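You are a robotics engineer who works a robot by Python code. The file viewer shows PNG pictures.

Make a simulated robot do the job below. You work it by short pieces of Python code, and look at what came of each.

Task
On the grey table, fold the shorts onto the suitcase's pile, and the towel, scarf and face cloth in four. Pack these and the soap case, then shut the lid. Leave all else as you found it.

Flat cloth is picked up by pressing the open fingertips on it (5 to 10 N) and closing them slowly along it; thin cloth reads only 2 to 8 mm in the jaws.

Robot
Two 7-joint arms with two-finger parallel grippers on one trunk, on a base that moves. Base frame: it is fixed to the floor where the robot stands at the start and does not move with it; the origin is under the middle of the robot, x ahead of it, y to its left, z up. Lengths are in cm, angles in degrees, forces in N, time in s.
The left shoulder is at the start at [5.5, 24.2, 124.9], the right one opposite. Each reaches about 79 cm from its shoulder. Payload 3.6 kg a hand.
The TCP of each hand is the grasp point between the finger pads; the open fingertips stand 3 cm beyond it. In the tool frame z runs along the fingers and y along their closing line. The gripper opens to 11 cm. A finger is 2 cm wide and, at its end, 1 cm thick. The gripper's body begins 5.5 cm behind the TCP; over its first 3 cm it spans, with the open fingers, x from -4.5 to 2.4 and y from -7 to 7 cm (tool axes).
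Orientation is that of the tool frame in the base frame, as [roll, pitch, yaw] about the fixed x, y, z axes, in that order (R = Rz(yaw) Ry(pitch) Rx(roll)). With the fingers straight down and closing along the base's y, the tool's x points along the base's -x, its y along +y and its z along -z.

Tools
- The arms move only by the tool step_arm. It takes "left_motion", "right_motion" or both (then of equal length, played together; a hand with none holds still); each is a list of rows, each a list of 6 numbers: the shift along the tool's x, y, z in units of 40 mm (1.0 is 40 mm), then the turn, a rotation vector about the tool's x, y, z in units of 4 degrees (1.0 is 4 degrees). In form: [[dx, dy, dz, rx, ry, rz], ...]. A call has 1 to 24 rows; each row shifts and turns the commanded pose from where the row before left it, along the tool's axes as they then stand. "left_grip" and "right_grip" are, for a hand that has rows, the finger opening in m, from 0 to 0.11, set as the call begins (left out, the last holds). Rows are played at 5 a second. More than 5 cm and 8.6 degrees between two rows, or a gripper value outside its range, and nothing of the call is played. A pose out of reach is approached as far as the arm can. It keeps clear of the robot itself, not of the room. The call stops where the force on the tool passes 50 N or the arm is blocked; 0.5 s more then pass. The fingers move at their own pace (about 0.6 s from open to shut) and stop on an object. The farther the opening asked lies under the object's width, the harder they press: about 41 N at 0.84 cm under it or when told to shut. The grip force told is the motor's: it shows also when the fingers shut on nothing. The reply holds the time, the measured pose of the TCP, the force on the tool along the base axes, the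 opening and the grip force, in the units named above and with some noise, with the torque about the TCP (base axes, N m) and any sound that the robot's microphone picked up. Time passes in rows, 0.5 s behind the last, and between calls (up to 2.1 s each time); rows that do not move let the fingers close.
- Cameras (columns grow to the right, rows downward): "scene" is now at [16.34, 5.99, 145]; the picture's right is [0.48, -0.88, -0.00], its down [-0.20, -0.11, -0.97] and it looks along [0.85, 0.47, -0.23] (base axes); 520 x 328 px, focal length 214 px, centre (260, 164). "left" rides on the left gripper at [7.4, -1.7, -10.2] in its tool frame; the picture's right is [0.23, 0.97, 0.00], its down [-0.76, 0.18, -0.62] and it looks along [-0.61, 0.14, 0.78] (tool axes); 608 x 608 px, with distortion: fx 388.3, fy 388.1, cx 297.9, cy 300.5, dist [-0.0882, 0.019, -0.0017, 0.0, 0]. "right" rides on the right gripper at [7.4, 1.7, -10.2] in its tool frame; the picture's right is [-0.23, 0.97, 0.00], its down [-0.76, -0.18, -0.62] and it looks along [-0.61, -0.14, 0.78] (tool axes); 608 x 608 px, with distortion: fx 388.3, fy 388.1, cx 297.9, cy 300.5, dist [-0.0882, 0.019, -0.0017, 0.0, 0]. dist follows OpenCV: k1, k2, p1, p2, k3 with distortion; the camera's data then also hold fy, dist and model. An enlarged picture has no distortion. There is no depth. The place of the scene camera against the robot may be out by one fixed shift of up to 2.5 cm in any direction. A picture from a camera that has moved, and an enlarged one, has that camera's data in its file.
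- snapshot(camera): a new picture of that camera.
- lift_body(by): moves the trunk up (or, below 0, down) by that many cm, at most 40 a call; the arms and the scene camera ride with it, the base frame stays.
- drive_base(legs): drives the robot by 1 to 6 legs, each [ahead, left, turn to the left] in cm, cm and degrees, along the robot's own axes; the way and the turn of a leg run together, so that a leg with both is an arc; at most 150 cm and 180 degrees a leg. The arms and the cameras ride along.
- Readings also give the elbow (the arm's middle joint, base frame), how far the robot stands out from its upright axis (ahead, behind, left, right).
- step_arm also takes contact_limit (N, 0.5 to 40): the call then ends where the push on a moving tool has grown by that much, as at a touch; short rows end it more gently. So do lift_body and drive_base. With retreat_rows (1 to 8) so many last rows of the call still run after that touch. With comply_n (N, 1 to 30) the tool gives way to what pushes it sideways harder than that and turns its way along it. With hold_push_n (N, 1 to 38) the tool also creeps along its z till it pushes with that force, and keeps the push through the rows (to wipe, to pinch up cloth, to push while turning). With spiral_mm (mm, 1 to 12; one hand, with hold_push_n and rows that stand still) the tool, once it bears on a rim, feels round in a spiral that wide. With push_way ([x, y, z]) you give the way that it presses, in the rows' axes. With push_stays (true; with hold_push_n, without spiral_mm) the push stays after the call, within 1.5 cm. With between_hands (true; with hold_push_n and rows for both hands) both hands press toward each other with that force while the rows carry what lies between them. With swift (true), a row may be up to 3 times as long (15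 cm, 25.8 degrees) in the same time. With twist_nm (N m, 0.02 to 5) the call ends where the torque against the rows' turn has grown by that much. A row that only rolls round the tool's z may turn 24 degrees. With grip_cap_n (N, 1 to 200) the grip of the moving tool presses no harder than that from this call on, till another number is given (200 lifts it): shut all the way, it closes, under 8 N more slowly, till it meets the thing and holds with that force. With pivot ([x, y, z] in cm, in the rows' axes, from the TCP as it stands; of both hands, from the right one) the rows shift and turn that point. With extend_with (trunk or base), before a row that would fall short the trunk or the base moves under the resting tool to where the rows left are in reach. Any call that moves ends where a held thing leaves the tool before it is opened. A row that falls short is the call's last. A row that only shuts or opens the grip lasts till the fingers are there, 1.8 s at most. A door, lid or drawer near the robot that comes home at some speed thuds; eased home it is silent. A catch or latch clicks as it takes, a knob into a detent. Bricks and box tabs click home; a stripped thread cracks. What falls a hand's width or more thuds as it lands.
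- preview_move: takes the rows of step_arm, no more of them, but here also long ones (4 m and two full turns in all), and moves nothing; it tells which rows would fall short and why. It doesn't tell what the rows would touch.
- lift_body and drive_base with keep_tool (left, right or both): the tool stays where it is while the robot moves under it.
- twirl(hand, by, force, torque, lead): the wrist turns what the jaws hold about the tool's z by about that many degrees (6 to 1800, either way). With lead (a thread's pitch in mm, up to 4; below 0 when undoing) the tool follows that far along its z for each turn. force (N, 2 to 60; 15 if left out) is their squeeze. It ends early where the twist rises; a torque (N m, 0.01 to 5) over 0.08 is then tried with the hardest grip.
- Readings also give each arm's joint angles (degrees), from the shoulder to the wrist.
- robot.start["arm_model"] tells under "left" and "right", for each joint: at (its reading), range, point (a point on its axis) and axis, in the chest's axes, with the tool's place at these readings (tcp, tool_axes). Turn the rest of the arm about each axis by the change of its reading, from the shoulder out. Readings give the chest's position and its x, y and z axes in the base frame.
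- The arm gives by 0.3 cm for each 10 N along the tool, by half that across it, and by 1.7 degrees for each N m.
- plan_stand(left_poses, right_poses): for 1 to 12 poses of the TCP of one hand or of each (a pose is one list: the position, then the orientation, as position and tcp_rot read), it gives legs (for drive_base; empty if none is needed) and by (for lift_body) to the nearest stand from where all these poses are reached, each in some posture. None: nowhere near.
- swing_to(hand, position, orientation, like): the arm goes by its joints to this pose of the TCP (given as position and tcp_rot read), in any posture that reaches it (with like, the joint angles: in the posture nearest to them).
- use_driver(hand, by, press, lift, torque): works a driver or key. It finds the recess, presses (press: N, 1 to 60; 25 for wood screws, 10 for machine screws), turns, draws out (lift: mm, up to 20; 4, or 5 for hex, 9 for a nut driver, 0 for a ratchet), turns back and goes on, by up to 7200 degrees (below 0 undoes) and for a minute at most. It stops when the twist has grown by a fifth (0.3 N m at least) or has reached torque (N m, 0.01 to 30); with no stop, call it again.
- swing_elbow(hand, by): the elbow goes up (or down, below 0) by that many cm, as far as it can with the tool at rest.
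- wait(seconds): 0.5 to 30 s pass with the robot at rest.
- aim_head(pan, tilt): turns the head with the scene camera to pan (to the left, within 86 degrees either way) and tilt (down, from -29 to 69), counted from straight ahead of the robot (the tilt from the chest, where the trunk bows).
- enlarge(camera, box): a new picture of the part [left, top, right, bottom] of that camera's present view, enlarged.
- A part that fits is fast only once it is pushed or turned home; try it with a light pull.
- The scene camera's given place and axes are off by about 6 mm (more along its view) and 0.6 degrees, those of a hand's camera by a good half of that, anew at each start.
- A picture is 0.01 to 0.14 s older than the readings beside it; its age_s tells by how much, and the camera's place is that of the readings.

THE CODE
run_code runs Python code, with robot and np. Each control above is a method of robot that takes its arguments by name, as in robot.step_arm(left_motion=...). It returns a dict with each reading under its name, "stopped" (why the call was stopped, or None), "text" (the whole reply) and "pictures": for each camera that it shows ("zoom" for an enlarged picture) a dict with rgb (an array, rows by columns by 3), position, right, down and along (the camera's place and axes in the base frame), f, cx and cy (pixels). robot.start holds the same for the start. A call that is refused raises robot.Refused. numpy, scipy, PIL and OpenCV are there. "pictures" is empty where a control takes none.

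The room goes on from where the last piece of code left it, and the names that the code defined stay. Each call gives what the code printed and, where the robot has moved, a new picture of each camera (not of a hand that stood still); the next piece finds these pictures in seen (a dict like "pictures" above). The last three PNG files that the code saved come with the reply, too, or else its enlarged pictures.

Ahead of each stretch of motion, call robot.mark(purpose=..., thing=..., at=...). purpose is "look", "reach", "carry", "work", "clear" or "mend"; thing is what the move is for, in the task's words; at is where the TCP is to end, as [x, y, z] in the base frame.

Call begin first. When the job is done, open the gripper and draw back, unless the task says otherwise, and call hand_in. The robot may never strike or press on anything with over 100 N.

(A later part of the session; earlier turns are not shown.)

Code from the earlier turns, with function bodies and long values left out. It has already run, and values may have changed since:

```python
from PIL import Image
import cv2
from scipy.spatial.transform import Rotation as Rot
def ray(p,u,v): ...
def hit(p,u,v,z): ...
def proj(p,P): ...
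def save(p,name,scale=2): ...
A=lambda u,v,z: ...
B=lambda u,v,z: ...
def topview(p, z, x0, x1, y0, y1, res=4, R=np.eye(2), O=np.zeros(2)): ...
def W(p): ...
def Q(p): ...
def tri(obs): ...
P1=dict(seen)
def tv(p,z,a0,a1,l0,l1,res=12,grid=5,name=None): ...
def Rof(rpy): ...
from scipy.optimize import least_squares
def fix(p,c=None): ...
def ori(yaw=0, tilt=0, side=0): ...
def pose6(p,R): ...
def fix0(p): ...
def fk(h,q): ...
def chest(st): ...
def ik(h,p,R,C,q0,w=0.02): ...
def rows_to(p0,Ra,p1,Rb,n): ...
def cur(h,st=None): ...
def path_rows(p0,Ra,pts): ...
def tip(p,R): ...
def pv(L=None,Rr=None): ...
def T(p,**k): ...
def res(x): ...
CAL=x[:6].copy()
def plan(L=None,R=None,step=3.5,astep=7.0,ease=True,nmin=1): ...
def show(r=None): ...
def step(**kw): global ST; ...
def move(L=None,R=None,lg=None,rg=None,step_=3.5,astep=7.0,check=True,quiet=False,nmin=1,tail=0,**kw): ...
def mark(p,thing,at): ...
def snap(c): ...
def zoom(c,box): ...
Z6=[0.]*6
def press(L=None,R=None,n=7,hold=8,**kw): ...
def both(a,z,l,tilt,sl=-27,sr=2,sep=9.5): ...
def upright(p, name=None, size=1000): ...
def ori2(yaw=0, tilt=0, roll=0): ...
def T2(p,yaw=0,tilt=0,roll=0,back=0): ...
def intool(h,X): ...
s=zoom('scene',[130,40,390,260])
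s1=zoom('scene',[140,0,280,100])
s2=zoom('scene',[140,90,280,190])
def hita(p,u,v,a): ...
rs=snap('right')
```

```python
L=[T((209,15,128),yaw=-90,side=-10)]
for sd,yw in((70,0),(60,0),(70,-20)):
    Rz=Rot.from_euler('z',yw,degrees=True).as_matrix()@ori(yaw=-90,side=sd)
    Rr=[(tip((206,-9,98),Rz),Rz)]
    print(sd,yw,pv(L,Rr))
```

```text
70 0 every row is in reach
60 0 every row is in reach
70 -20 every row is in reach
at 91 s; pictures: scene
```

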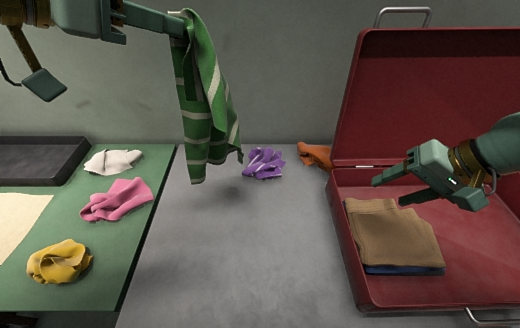

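```python
def TR(p,yw=0,sd=80,back=0,roll=0):
    # right hand pointing left (+l), camera up; yw<0 turns it to point ahead
    Rz=Rot.from_euler('z',yw,degrees=True).as_matrix()@ori(yaw=-90,side=sd)@Rot.from_euler('z',roll,degrees=True).as_matrix()
    return (tip(np.array(p,float)-back*Rz[:,2],Rz),Rz)
mark('reach','towel',(205,-11,99.5))
move(L=[T((209,15,128),yaw=-90,side=-10)],R=[TR((206,-9,99),-10,80)],rg=5,astep=6)
robot.wait(seconds=1.5)
s2=zoom('scene',[130,20,330,210]);save(s2,'a.png')
rs=upright(snap('right'),'c.png',900);
```

```text
left tip [209.13  15.07 127.92] z [ 0.01 -0.18 -0.98] y [ 1.   -0.    0.01] w 0.27 gf 41.0 F [ 0.14 -0.33  0.  ] q [123.1, 30.9, -84.5, 83.3, 163.6, -128.4, 15.1]
right tip [205.96  -8.98  99.12] z [ 0.17  0.97 -0.17] y [ 0.99 -0.17 -0.  ] w 5.03 gf 0.0 F [ 0.55  0.11 -0.3 ] q [60.2, 60.8, -86.0, 103.7, -19.6, 39.2, -124.0]
["left joints allow a turn about the tool's z of: [180.0, -160.0]", "right joints allow a turn about the tool's z of: [340.0, -70.0]"]
at 98 s; pictures: scene, right, left, a.png, c.png
```

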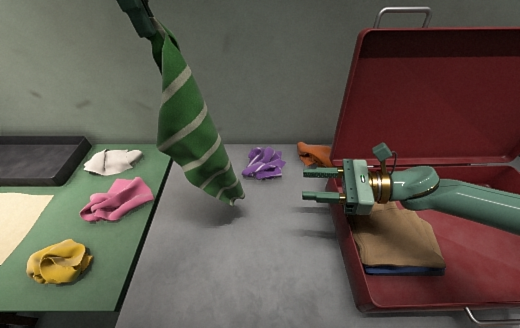

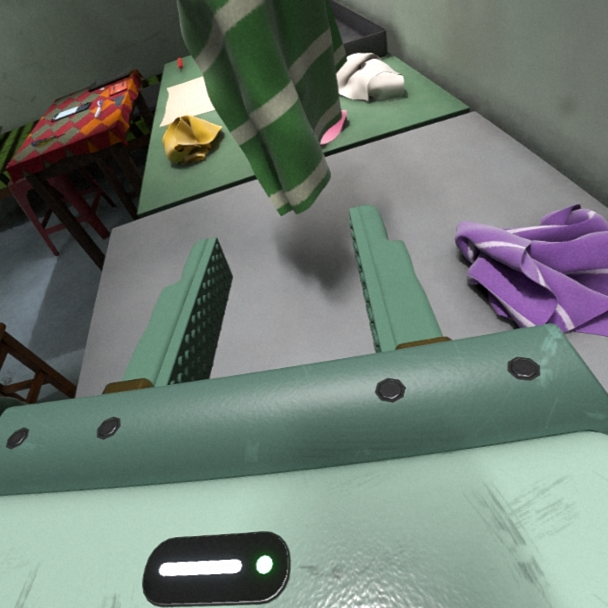

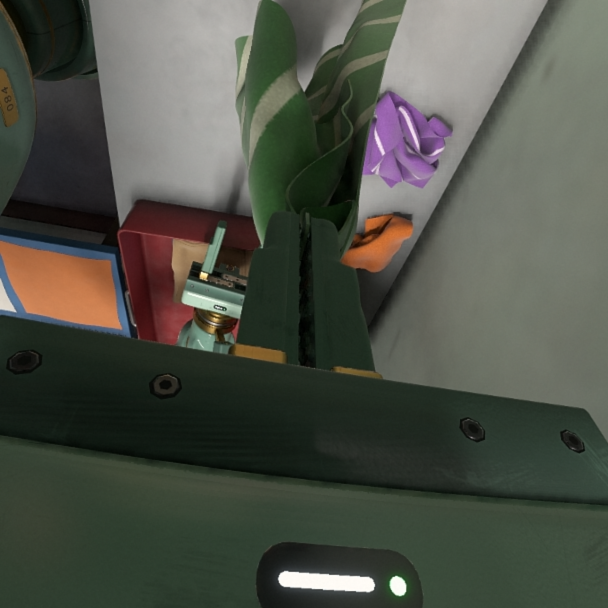

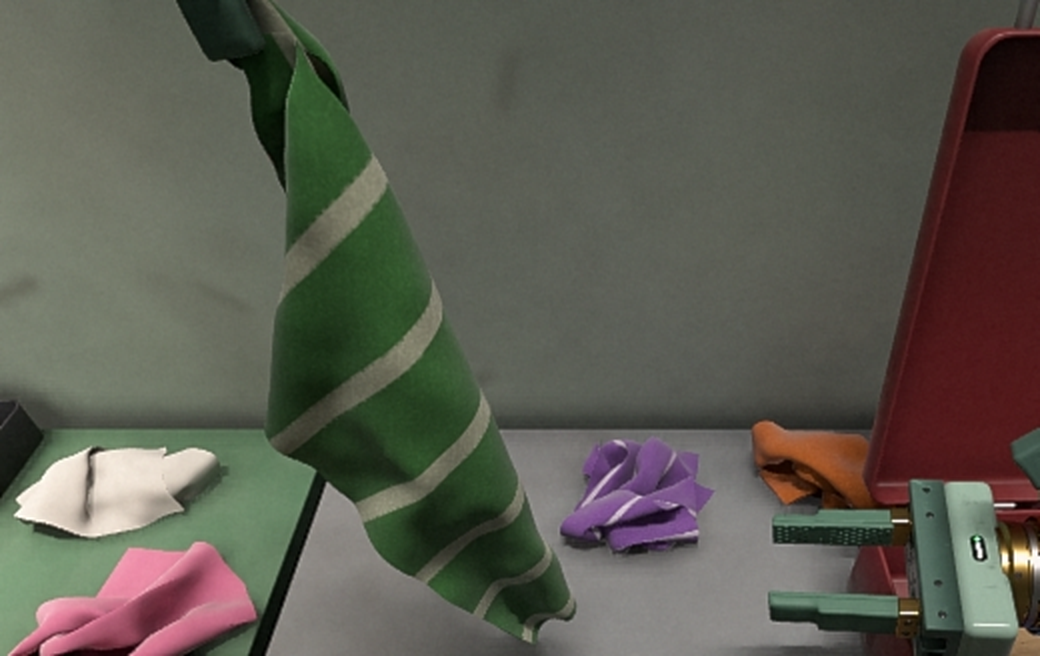

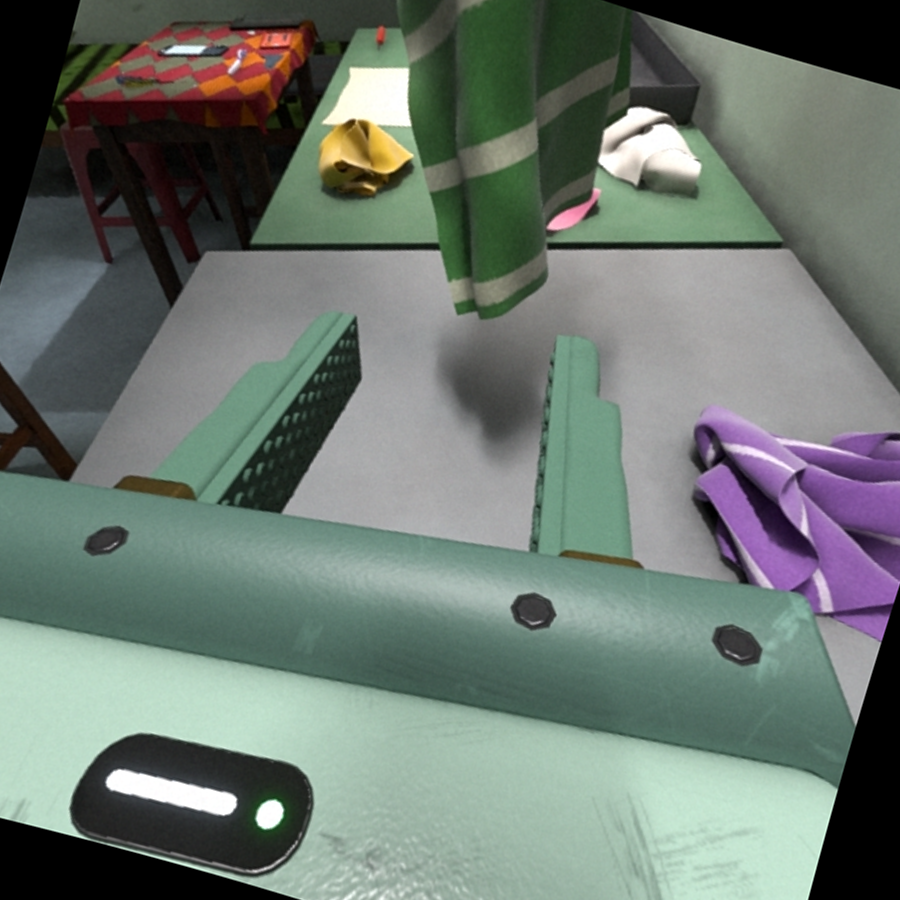

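```python
r1=zoom('right',[160,0,400,240]);save(r1,'a.png',2) if False else Image.fromarray(r1['rgb']).resize((912,912),Image.LANCZOS).save('a.png')
l1=zoom('left',[190,0,450,260]);Image.fromarray(l1['rgb']).resize((912,912),Image.LANCZOS).save('b.png')
s3=zoom('scene',[100,0,230,82]);save(s3,'c.png')
```

```text
at 98 s; pictures: a.png, b.png, c.png
```

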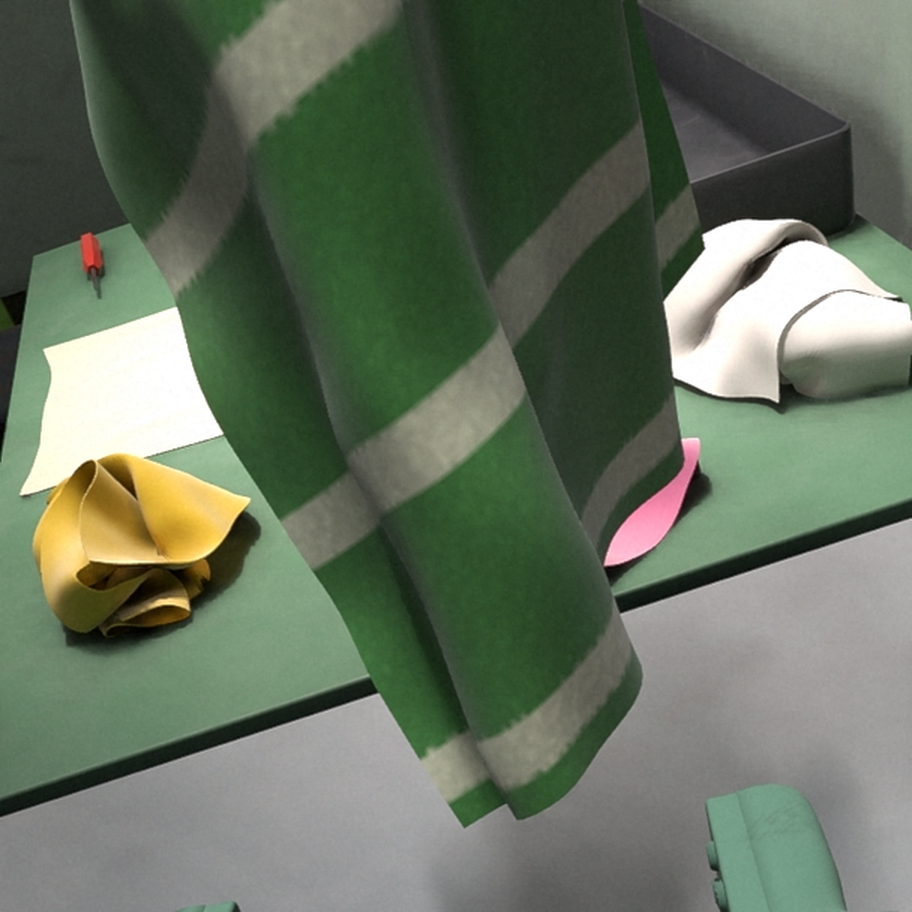

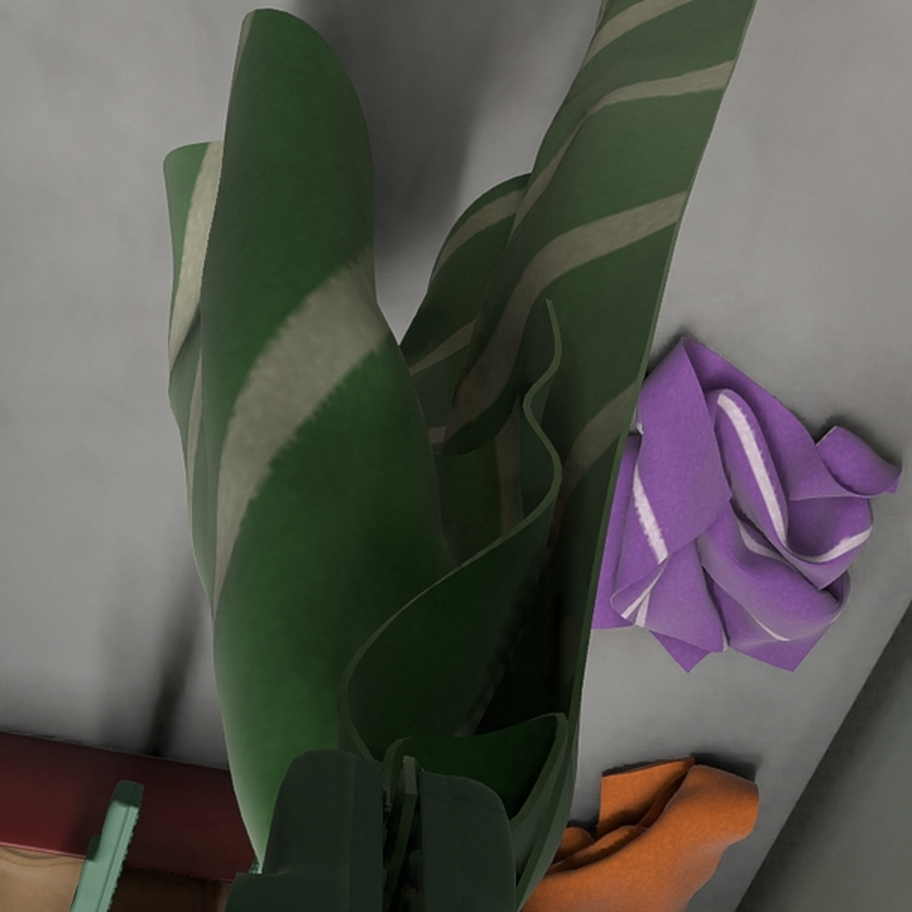

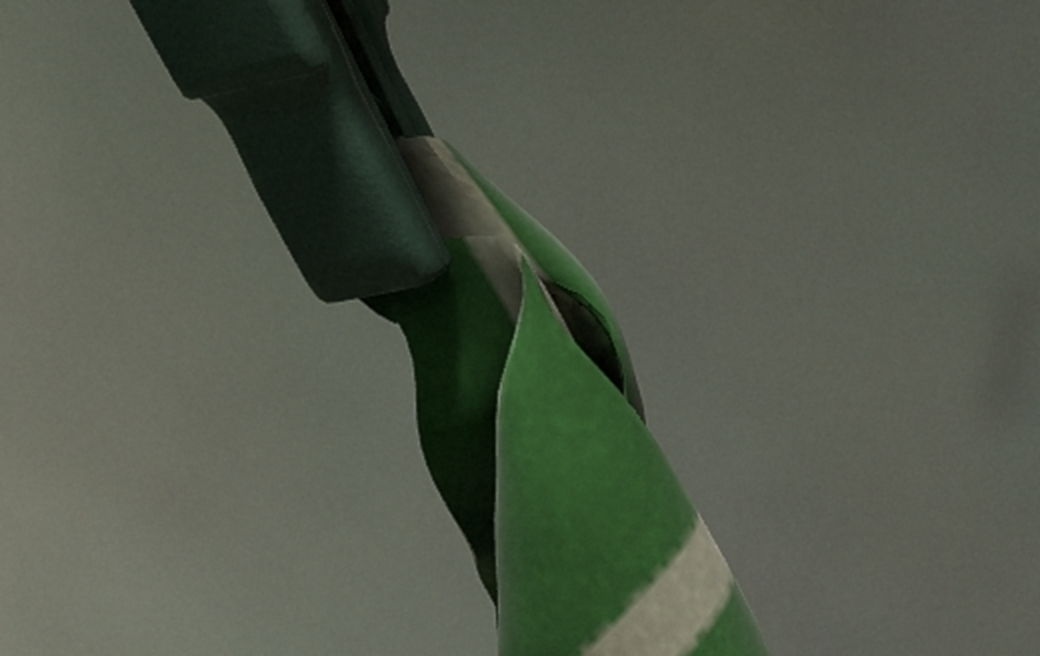

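```python
s4=zoom('scene',[195,165,275,215]);save(s4,'a.png')
r2=zoom('right',[240,130,360,250]);Image.fromarray(r2['rgb']).resize((912,912),Image.LANCZOS).save('b.png')
```

```text
at 98 s; pictures: a.png, b.png
```

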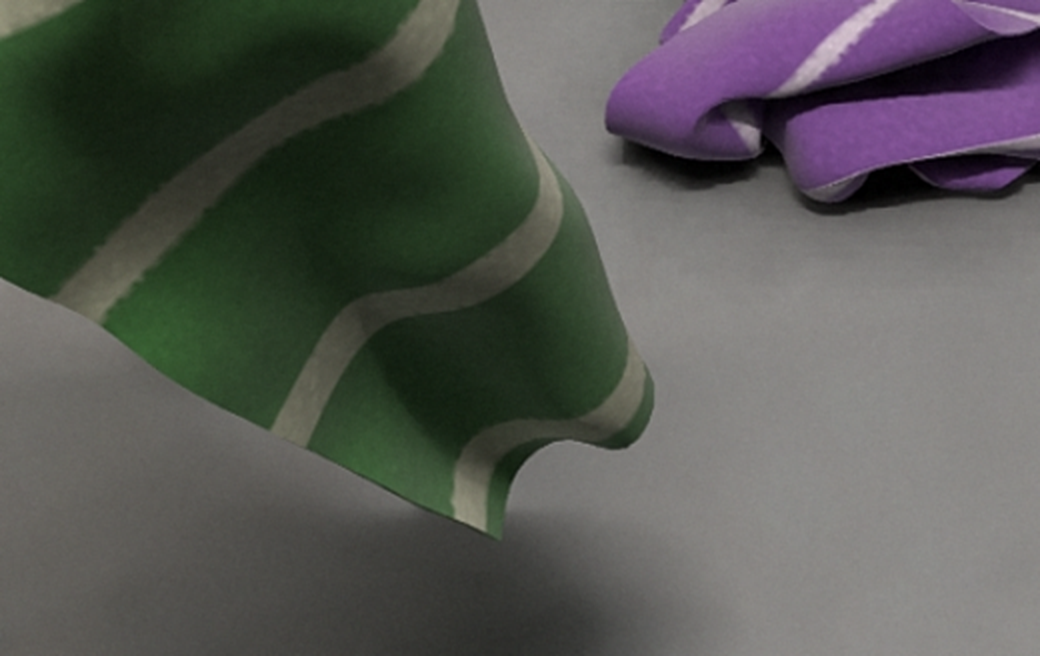

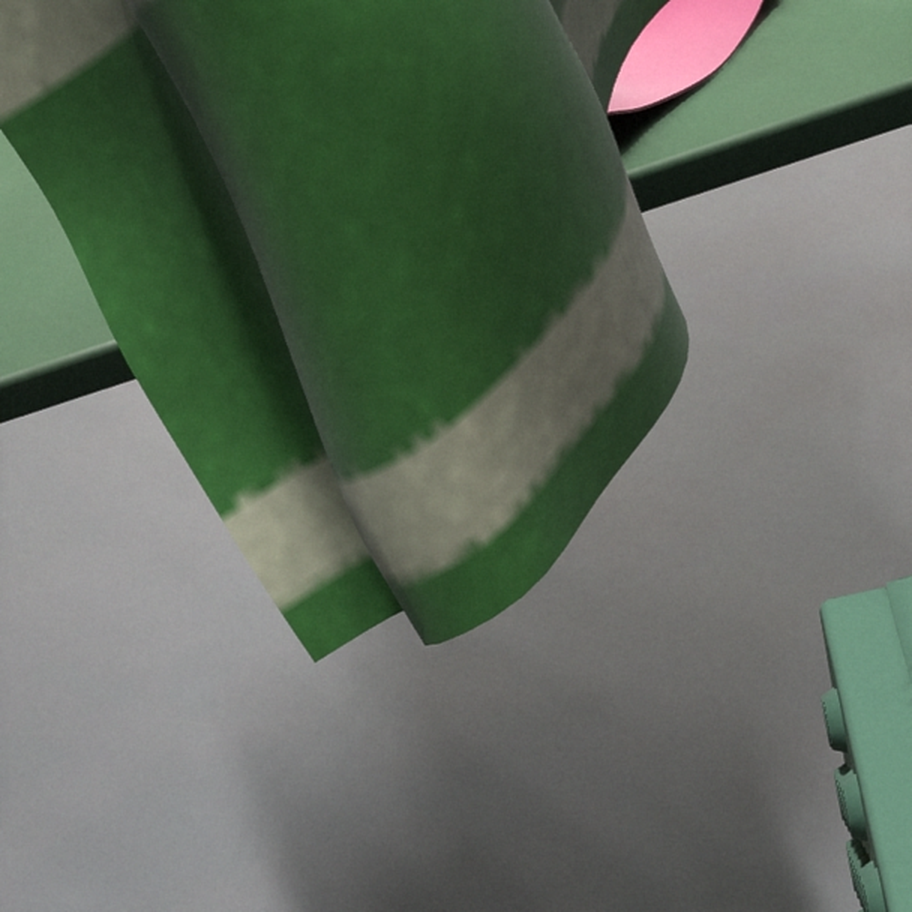

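```python
k=608/912
for nm,o_ in dict(D=[(s4,501/2,540/2),(r2,315*k,661*k)],s1a=[(s4,486/2,531/2),(r2,283*k,611*k)],s1b=[(s4,454/2,517/2),(r2,221*k,518*k)],s2a=[(s4,307/2,447/2),(r2,2*k,128*k)],
   fold=[(s4,622/2,448/2),(r2,428*k,644*k)],fold2=[(s4,654/2,398/2),(r2,688*k,350*k)]).items():
    X,e=tri(o_);print(nm,Q(X),e)
```

```text
D [205.78   7.23  89.29] [0.08, 0.08]
s1a [205.61   7.44  89.92] [0.09, 0.09]
s1b [205.27   7.91  91.01] [0.11, 0.11]
s2a [204.34   9.97  95.01] [0.15, 0.15]
fold [206.96   4.82  90.74] [0.09, 0.09]
fold2 [208.89   4.47  92.32] [1.45, 1.45]
at 98 s; pictures: none, as the robot has not moved
```

```python
for yw,sd in((-65,75),(-55,75),(-45,75),(-55,65),(-65,60)):
    w=[TR((206.9,7.9,90.1),yw,sd,back=5),TR((206.9,7.9,90.1),yw,sd)]
    print(yw,sd,w[1][1][:,2],pv(None,w)[:200])
```

```text
-65 75 [ 0.88  0.41 -0.26] every row is in reach
-55 75 [ 0.79  0.55 -0.26] every row is in reach
-45 75 [ 0.68  0.68 -0.26] every row is in reach
-55 65 [ 0.74  0.52 -0.42] every row is in reach
-65 60 [ 0.78  0.37 -0.5 ] every row is in reach
at 98 s; pictures: scene
```

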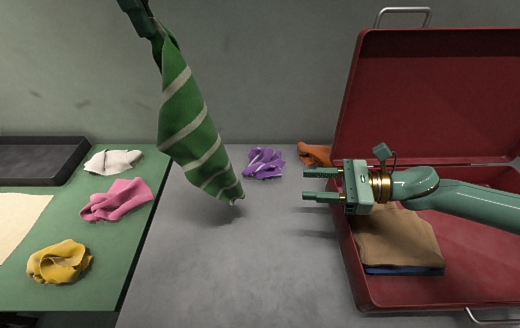

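```python
Rt=TR((207.2,7.9,89.9),-65,80)[1]
for ro in(20,-20):
    Rx=Rt@Rot.from_euler('z',ro,degrees=True).as_matrix();print(ro,Rx[:,0])
ro=20 if (Rt@Rot.from_euler('z',20,degrees=True).as_matrix())[:,0]@np.array([-.22,.42,.88])>(Rt@Rot.from_euler('z',-20,degrees=True).as_matrix())[:,0]@np.array([-.22,.42,.88]) else -20
mark('reach','towel',(204.5,6.7,90.4))
move(R=[TR((207.2,7.9,89.9),-65,80,back=4,roll=ro)],rg=3.2)
r3=zoom('right',[210,90,390,270]);Image.fromarray(r3['rgb']).resize((912,912),Image.LANCZOS).save('b.png')
```

```text
20 [ 0.29 -0.24  0.93]
-20 [0.   0.38 0.93]
left tip [209.12  15.06 127.93] z [ 0.01 -0.18 -0.98] y [ 1.   -0.    0.01] w 0.27 gf 41.3 F [ 0.28  0.06 -0.1 ] q [123.0, 31.0, -84.5, 83.4, 163.5, -128.4, 15.1]
right tip [203.71   6.23  90.55] z [ 0.89  0.41 -0.17] y [ 0.45 -0.83  0.34] w 3.2 gf 0.2 F [0.  0.  0.2] q [3.8, 14.0, -56.2, 109.3, -46.4, -42.7, -124.4]
["right joints allow a turn about the tool's z of: [80.0, -150.0]"]
at 100 s; pictures: scene, right, b.png
```

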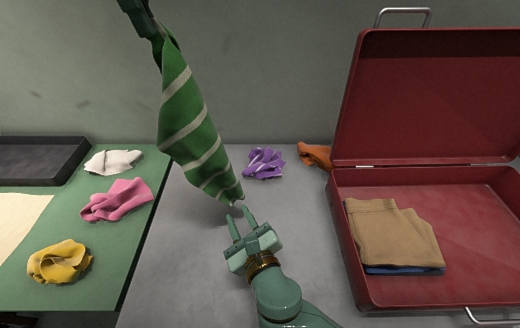

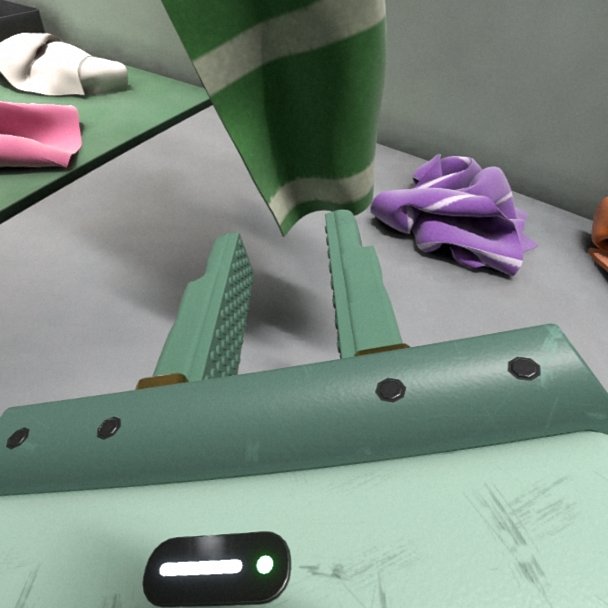

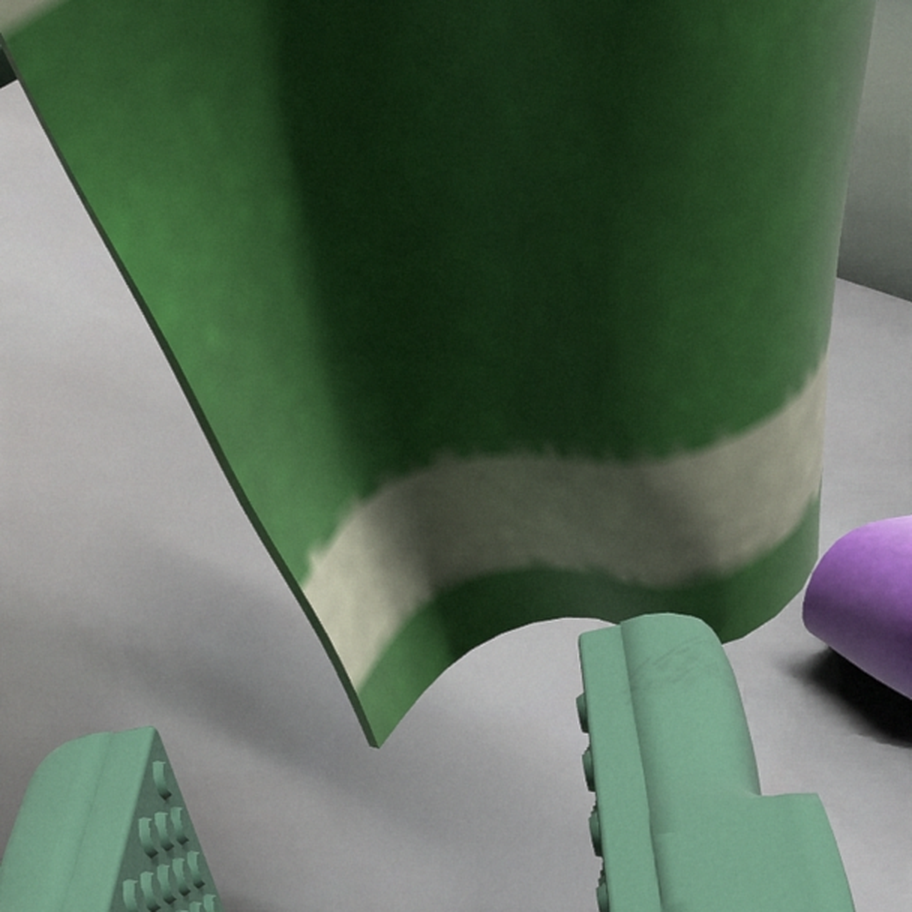

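```python
for nm,o_ in dict(D=[(s4,501/2,540/2),(r2,315*k,661*k),(r3,377*k,747*k)],s1b=[(s4,454/2,517/2),(r2,221*k,518*k),(r3,303*k,586*k)]).items():
    X,e=tri(o_);X2,e2=tri([o_[0],o_[2]]);print(nm,Q(X),e,intool('right',Q(X)),intool('right',Q(X2)),e2)
    if nm=='D':dD=intool('right',Q(X2))
p,R=cur('right');d=dD-np.array([-0.7,-0.1,1.5]);print(d)
if np.linalg.norm(d)<5.5:
    move(R=[(p+R@d,R)],step_=1.5,quiet=True)
    mark('work','towel',p+R@d)
    r=step(right_motion=[Z6]*2,right_grip=0,grip_cap_n=40);show()
```

```text
D [205.74   7.65  88.87] [0.47, 0.06, 0.45] [-1.01 -0.84  5.69] [-1.39 -0.92  6.14] [0.45, 0.45]
s1b [205.22   8.31  90.64] [0.47, 0.06, 0.44] [ 0.88 -1.02  5.2 ] [ 0.61 -1.08  5.57] [0.44, 0.44]
[-0.69 -0.82  4.64]
left tip [209.12  15.09 127.92] z [ 0.01 -0.18 -0.98] y [ 1.   -0.    0.01] w 0.27 gf 40.8 F [0.14 0.03 0.1 ] q [123.0, 31.0, -84.5, 83.4, 163.5, -128.4, 15.1]
right tip [207.34   8.67  88.8 ] z [ 0.89  0.42 -0.17] y [ 0.45 -0.83  0.34] w 0.07 gf 40.9 F [ 0.14  0.39 -0.1 ] q [9.2, 8.7, -55.7, 98.6, -48.4, -39.3, -121.7]
["right joints allow a turn about the tool's z of: [50.0, -140.0]"]
at 102 s; pictures: scene, right
```

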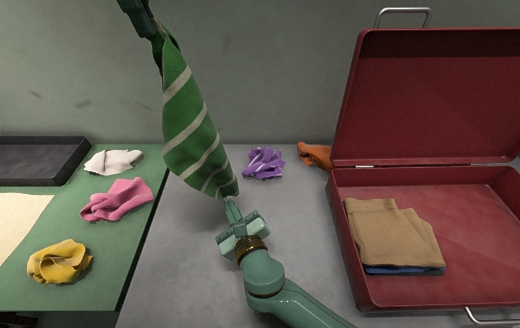

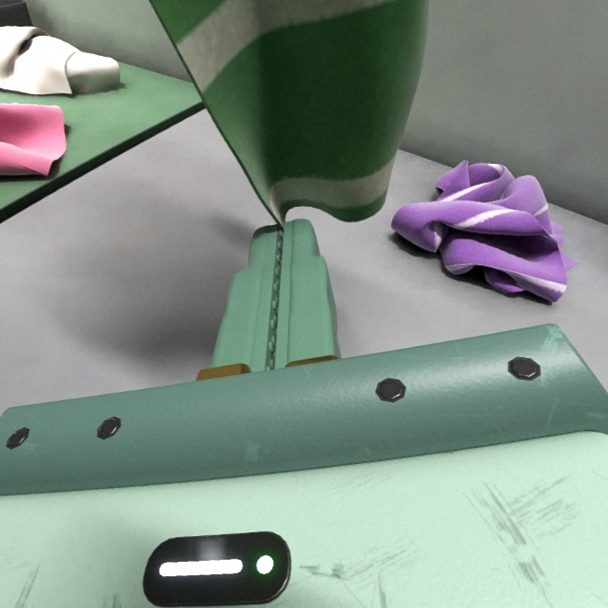

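```python
r4=zoom('right',[230,160,340,270]);Image.fromarray(r4['rgb']).resize((912,912),Image.LANCZOS).save('b.png')
s5=zoom('scene',[195,175,275,225]);save(s5,'a.png')
p,R=cur('right')
print([proj(s5,W(p+R@np.array(v)))*2 for v in [(1,0,3),(-1,0,3),(1,0,0)]],[proj(r4,W(p+R@np.array(v)))/k for v in [(1,0,3),(-1,0,3),(1,0,1)]])
```

```text
[array([415.36, 333.43]), array([463.61, 380.88]), array([463.64, 441.11])] [array([595.61, 471.37]), array([683.76, 842.15]), array([599.64, 697.64])]
at 103 s; pictures: b.png, a.png
```

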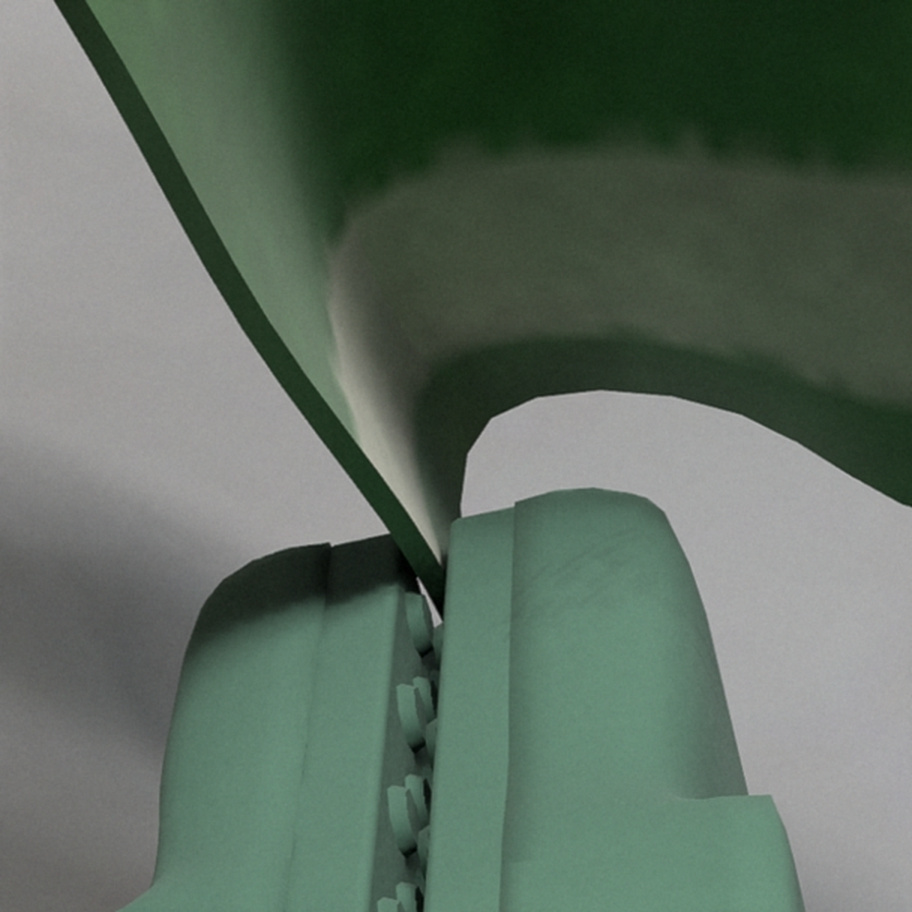

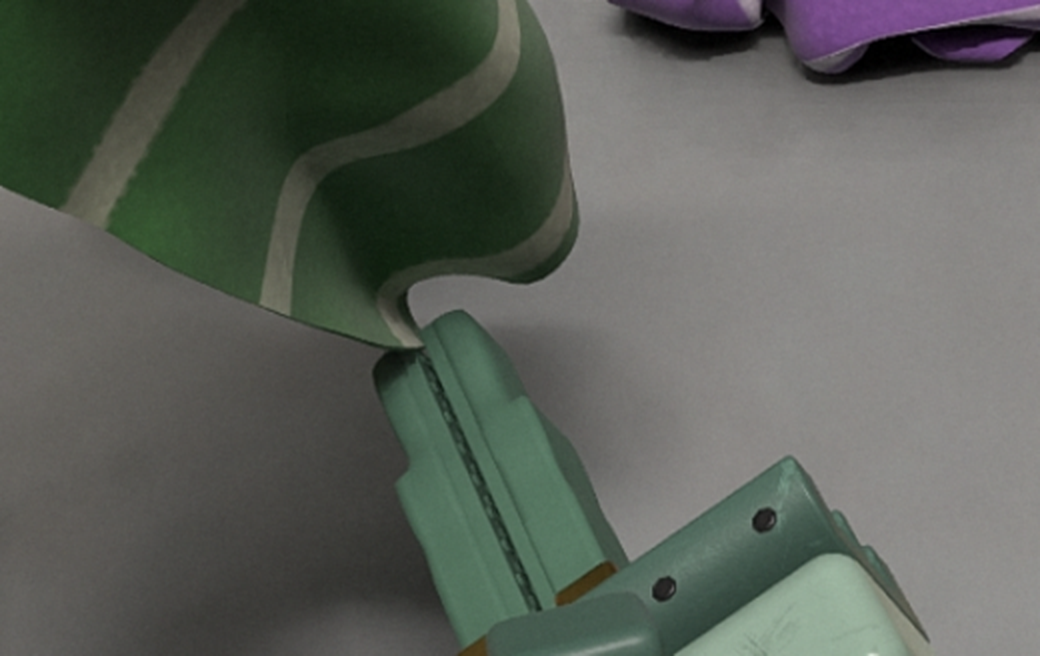

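```python
def crop(p,u,v,h=40,sc=6,marks=()):
    im=cv2.resize(p['rgb'][v-h:v+h,u-h:u+h],None,fx=sc,fy=sc,interpolation=cv2.INTER_CUBIC)
    im=np.clip((im/255.)**0.6*255,0,255).astype(np.uint8)
    for m in marks: cv2.circle(im,(int((m[0]-u+h)*sc),int((m[1]-v+h)*sc)),3,(255,0,0),-1)
    return im
st0=robot.start;out=[]
for h,cs in(('right',[(155,272),(435,215)]),('left',[(148,205),(436,268)])):
    p0=st0['pictures'][h];P=np.array(st0[h+'_position']);R_=Rof(st0[h+'_tcp_rot'])
    ms=[proj(p0,P+R_@np.array([x,y,3])) for y in(-5.51,5.51) for x in(1,-1)];print(h,ms)
    out.append(np.hstack([crop(P1[h],u,v,marks=ms) for u,v in cs]))
Image.fromarray(np.vstack(out)).save('t.png')
```

```text
right [array([155.37, 251.3 ]), array([175.98, 290.51]), array([440.08, 191.37]), array([440.67, 239.15])]
left [array([152.09, 183.18]), array([151.57, 231.69]), array([437.66, 244.56]), array([417.1 , 284.29])]
at 103 s; pictures: t.png
```

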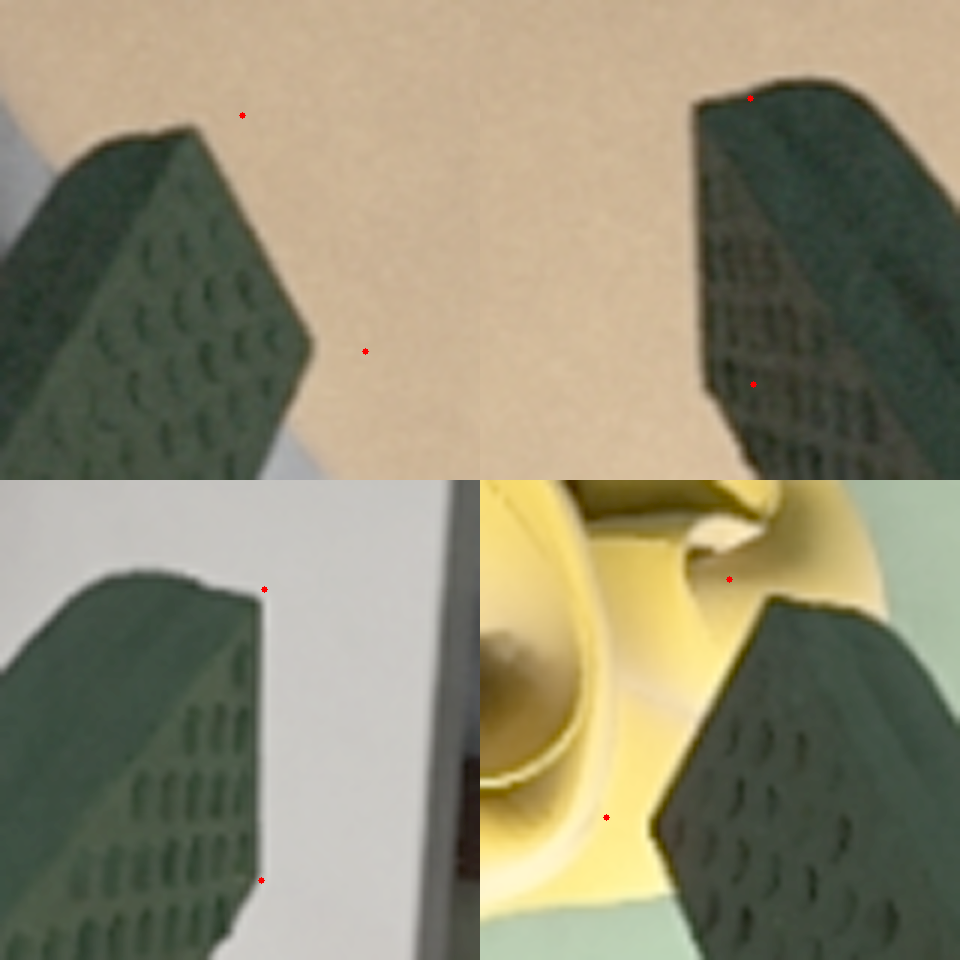

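```python
def fixh(p,c):
    q=dict(p);Rc=np.array([p['right'],p['down'],p['along']]).T
    q['position']=np.array(p['position'])+Rc@c[:3]
    q['right'],q['down'],q['along']=(Rc@Rot.from_rotvec(np.radians(c[3:])).as_matrix()).T;return q
HC={}
obs={'right':[(147.2,252.8),(167.5,289.8),(430.5,192.3),(432.3,239.5)],'left':[(151.7,185.2),(151.7,232),(444.3,247.2),(424,286)]}
for h in obs:
    p0=st0['pictures'][h];P=np.array(st0[h+'_position']);R_=Rof(st0[h+'_tcp_rot'])
    def rs_(c):
        q=fixh(p0,c[:6]);return np.r_[(np.array([proj(q,P+R_@np.array([x*c[6],y*(1+c[7]),3])) for y in(-5.51,5.51) for x in(1,-1)])-obs[h]).ravel()/0.7,c[:3]/0.3,c[3:6]/0.3,(c[6]-1)/0.05,c[7]/0.015]
    f=least_squares(rs_,np.r_[np.zeros(6),1,0]);HC[h]=f.x[:6];print(h,f.x,f.fun[:8])
def fixc(c,p): return fix(p,CAL) if c=='scene' else fixh(p,HC[c])
def snap(c): return fixc(c,robot.snapshot(camera=c)['pictures'][c])
def zoom(c,box): return fixc(c,robot.enlarge(camera=c,box=[int(b) for b in box])['pictures']['zoom'])
def big(p,name,n=912): Image.fromarray(p['rgb']).resize((n,n),Image.LANCZOS).save(name)
r4=zoom('right',[230,160,340,270]);s5=zoom('scene',[195,175,275,225])
p,R=cur('right')
print([proj(r4,W(p+R@np.array(v)))/k for v in [(1,0,3)]])
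X,e=tri([(r4,445*k,530*k),(s5,422/2,348/2)]);print(intool('right',Q(X)),e)
```

```text
right [ 0.33 -0.02 -0.02 -0.01  0.05 -0.04  0.97  0.  ] [-0.12 -0.66  0.22  0.84  0.4   0.44 -0.42 -0.6 ]
left [-0.12 -0.1   0.21  0.   -0.09  0.05  0.96  0.01] [ 0.33 -0.34 -0.24  0.33 -0.01  0.18 -0.16 -0.19]
[array([461.27, 492.28])]
[ 1.06 -0.01  2.53] [0.03, 0.03]
at 103 s; pictures: 225_zoom.png, 226_zoom.png
```

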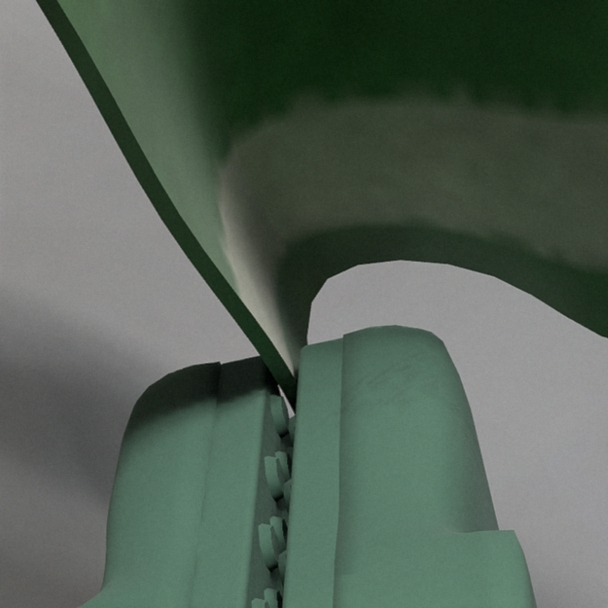

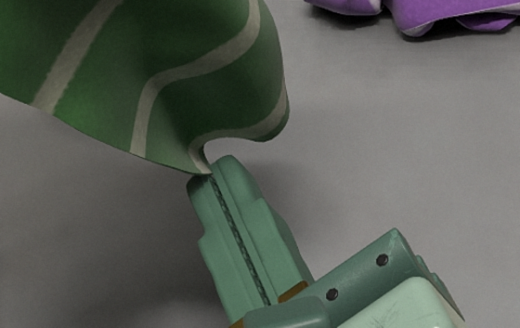

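```python
p,R=cur('right');mark('mend','towel',p+R@np.array([1.4,0,0.4]))
step(right_motion=[Z6,[0.7/4,0,0.1/4,0,0,0],[0.7/4,0,0.3/4,0,0,0]],right_grip=0.032);show()
r4=zoom('right',[200,140,360,300]);s5=zoom('scene',[195,175,275,225]);big(r4,'b.png');save(s5,'a.png')
```

```text
left tip [209.12  15.09 127.92] z [ 0.01 -0.18 -0.98] y [ 1.   -0.    0.01] w 0.27 gf 41.2 F [0.14 0.03 0.1 ] q [123.0, 31.0, -84.5, 83.4, 163.5, -128.4, 15.1]
right tip [207.79   9.31  90.02] z [ 0.89  0.42 -0.17] y [ 0.45 -0.83  0.34] w 3.2 gf 0.1 F [ 0.39  0.58 -0.2 ] q [10.4, 7.8, -56.0, 99.7, -44.7, -41.2, -124.6]
["right joints allow a turn about the tool's z of: [50.0, -150.0]"]
at 105 s; pictures: scene, right, b.png, a.png
```

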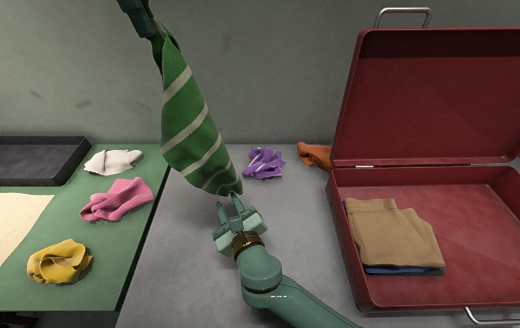

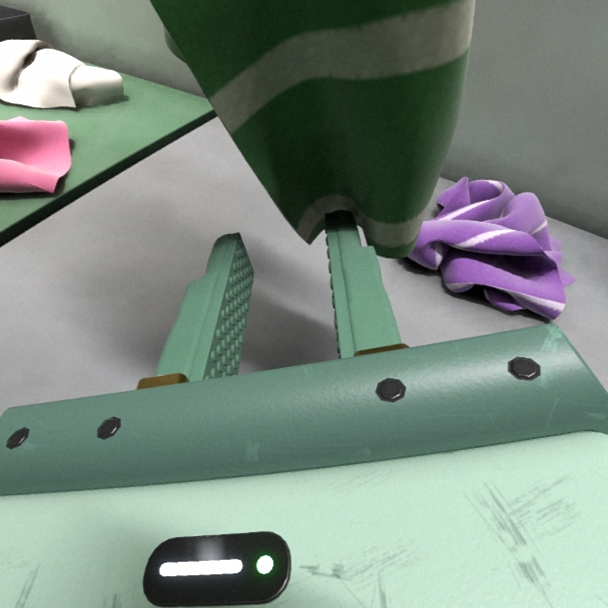

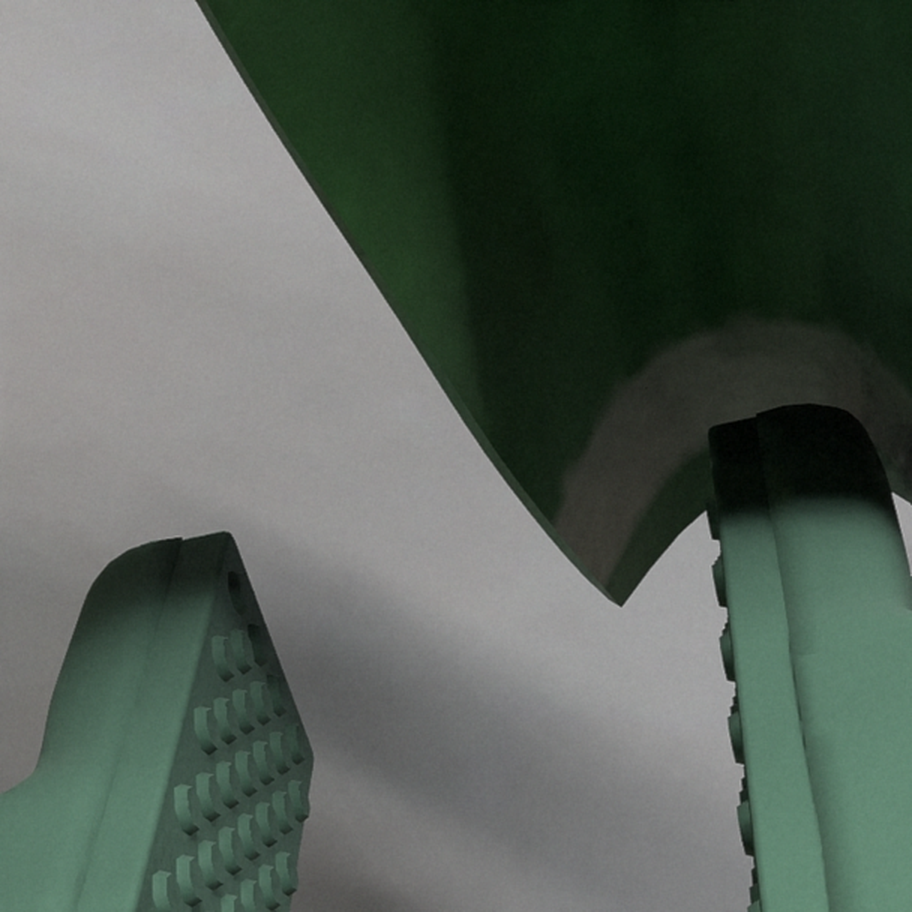

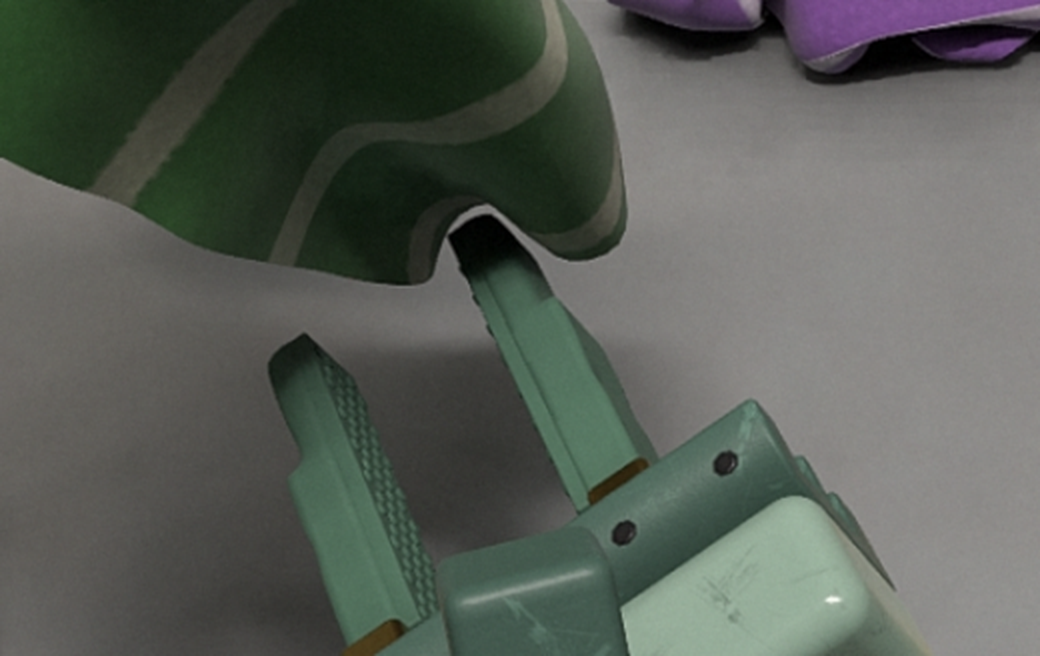

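```python
for nm,o_ in dict(D=[(r4,621*k,605*k),(s5,428/2,283/2)],s1b=[(r4,555*k,533*k),(s5,408/2,285/2)]).items():
    X,e=tri(o_);print(nm,intool('right',Q(X)),e)
X,e=tri([(r4,710*k,430*k),(s5,450/2,235/2)]);print('pad corner',intool('right',Q(X)),e)
X,e=tri([(r4,229*k,533*k),(s5,304/2,335/2)]);print('pad corner',intool('right',Q(X)),e)
```

```text
D [-0.8   0.49  3.89] [0.04, 0.04]
s1b [0.24 0.29 3.19] [0.03, 0.03]
pad corner [0.7  1.53 3.25] [0.08, 0.08]
pad corner [ 0.78 -1.87  3.14] [0.04, 0.04]
at 105 s; pictures: none, as the robot has not moved
```

```python
r4=zoom('right',[200,140,360,300]);s5=zoom('scene',[195,175,275,225]);big(r4,'b.png');save(s5,'a.png')
```

```text
at 105 s; pictures: b.png, a.png
```

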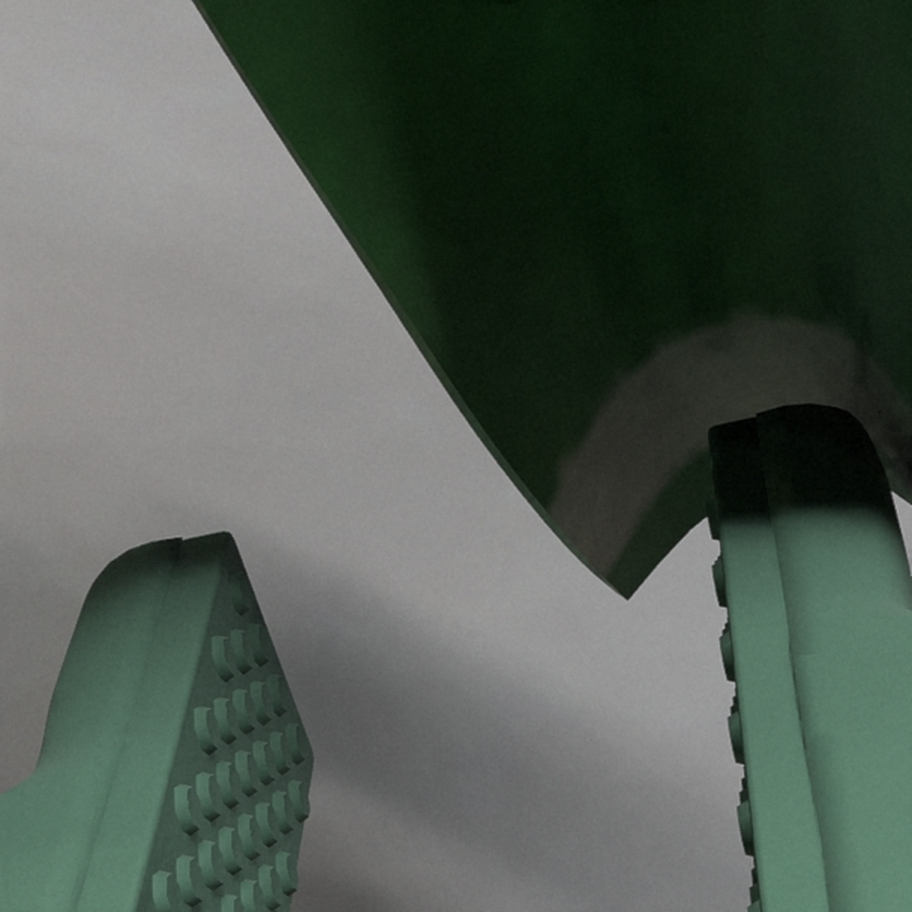

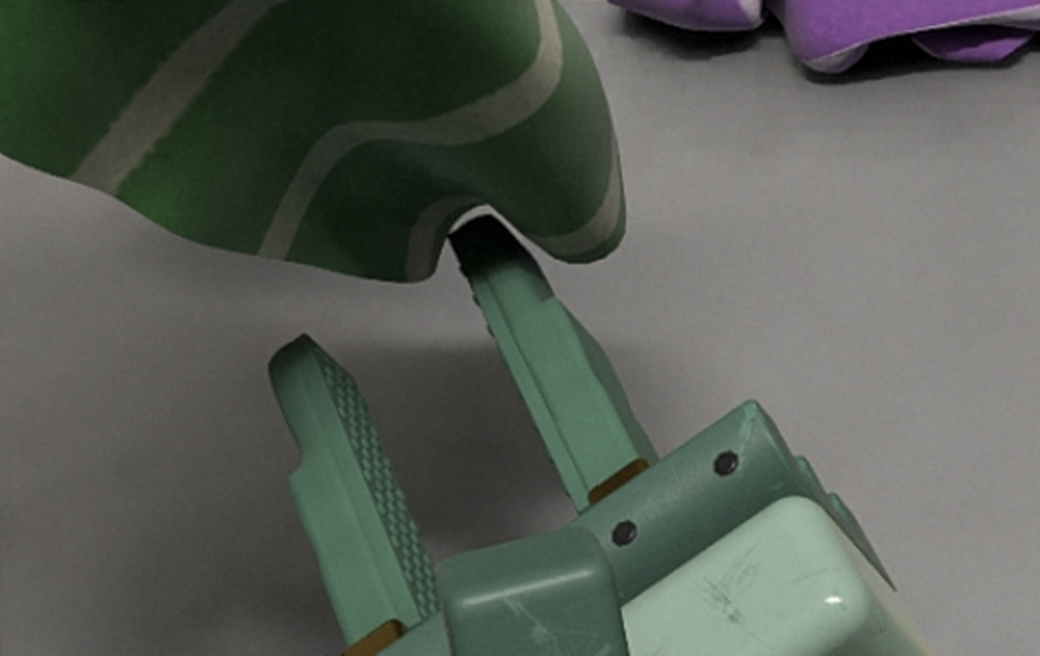

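```python
step(right_motion=[Z6,[0.1/4,0,0.6/4,0,0,0],[0.1/4,0,0.6/4,0,0,0],[0,0,0.5/4,0,0,0],Z6,Z6],right_grip=0.024);show()
r4=zoom('right',[200,140,360,300]);s5=zoom('scene',[195,170,275,220]);big(r4,'b.png');save(s5,'a.png')
```

```text
left tip [209.11  15.08 127.93] z [ 0.01 -0.18 -0.98] y [ 1.   -0.    0.01] w 0.27 gf 41.3 F [0.  0.  0.1] q [123.0, 31.0, -84.5, 83.4, 163.5, -128.4, 15.1]
right tip [209.3   10.12  89.92] z [ 0.89  0.42 -0.17] y [ 0.45 -0.83  0.34] w 2.38 gf 0.1 F [0.47 0.53 0.2 ] q [12.7, 6.0, -55.8, 96.2, -44.3, -40.4, -124.3]
["right joints allow a turn about the tool's z of: [40.0, -140.0]"]
at 107 s; pictures: scene, right, b.png, a.png
```

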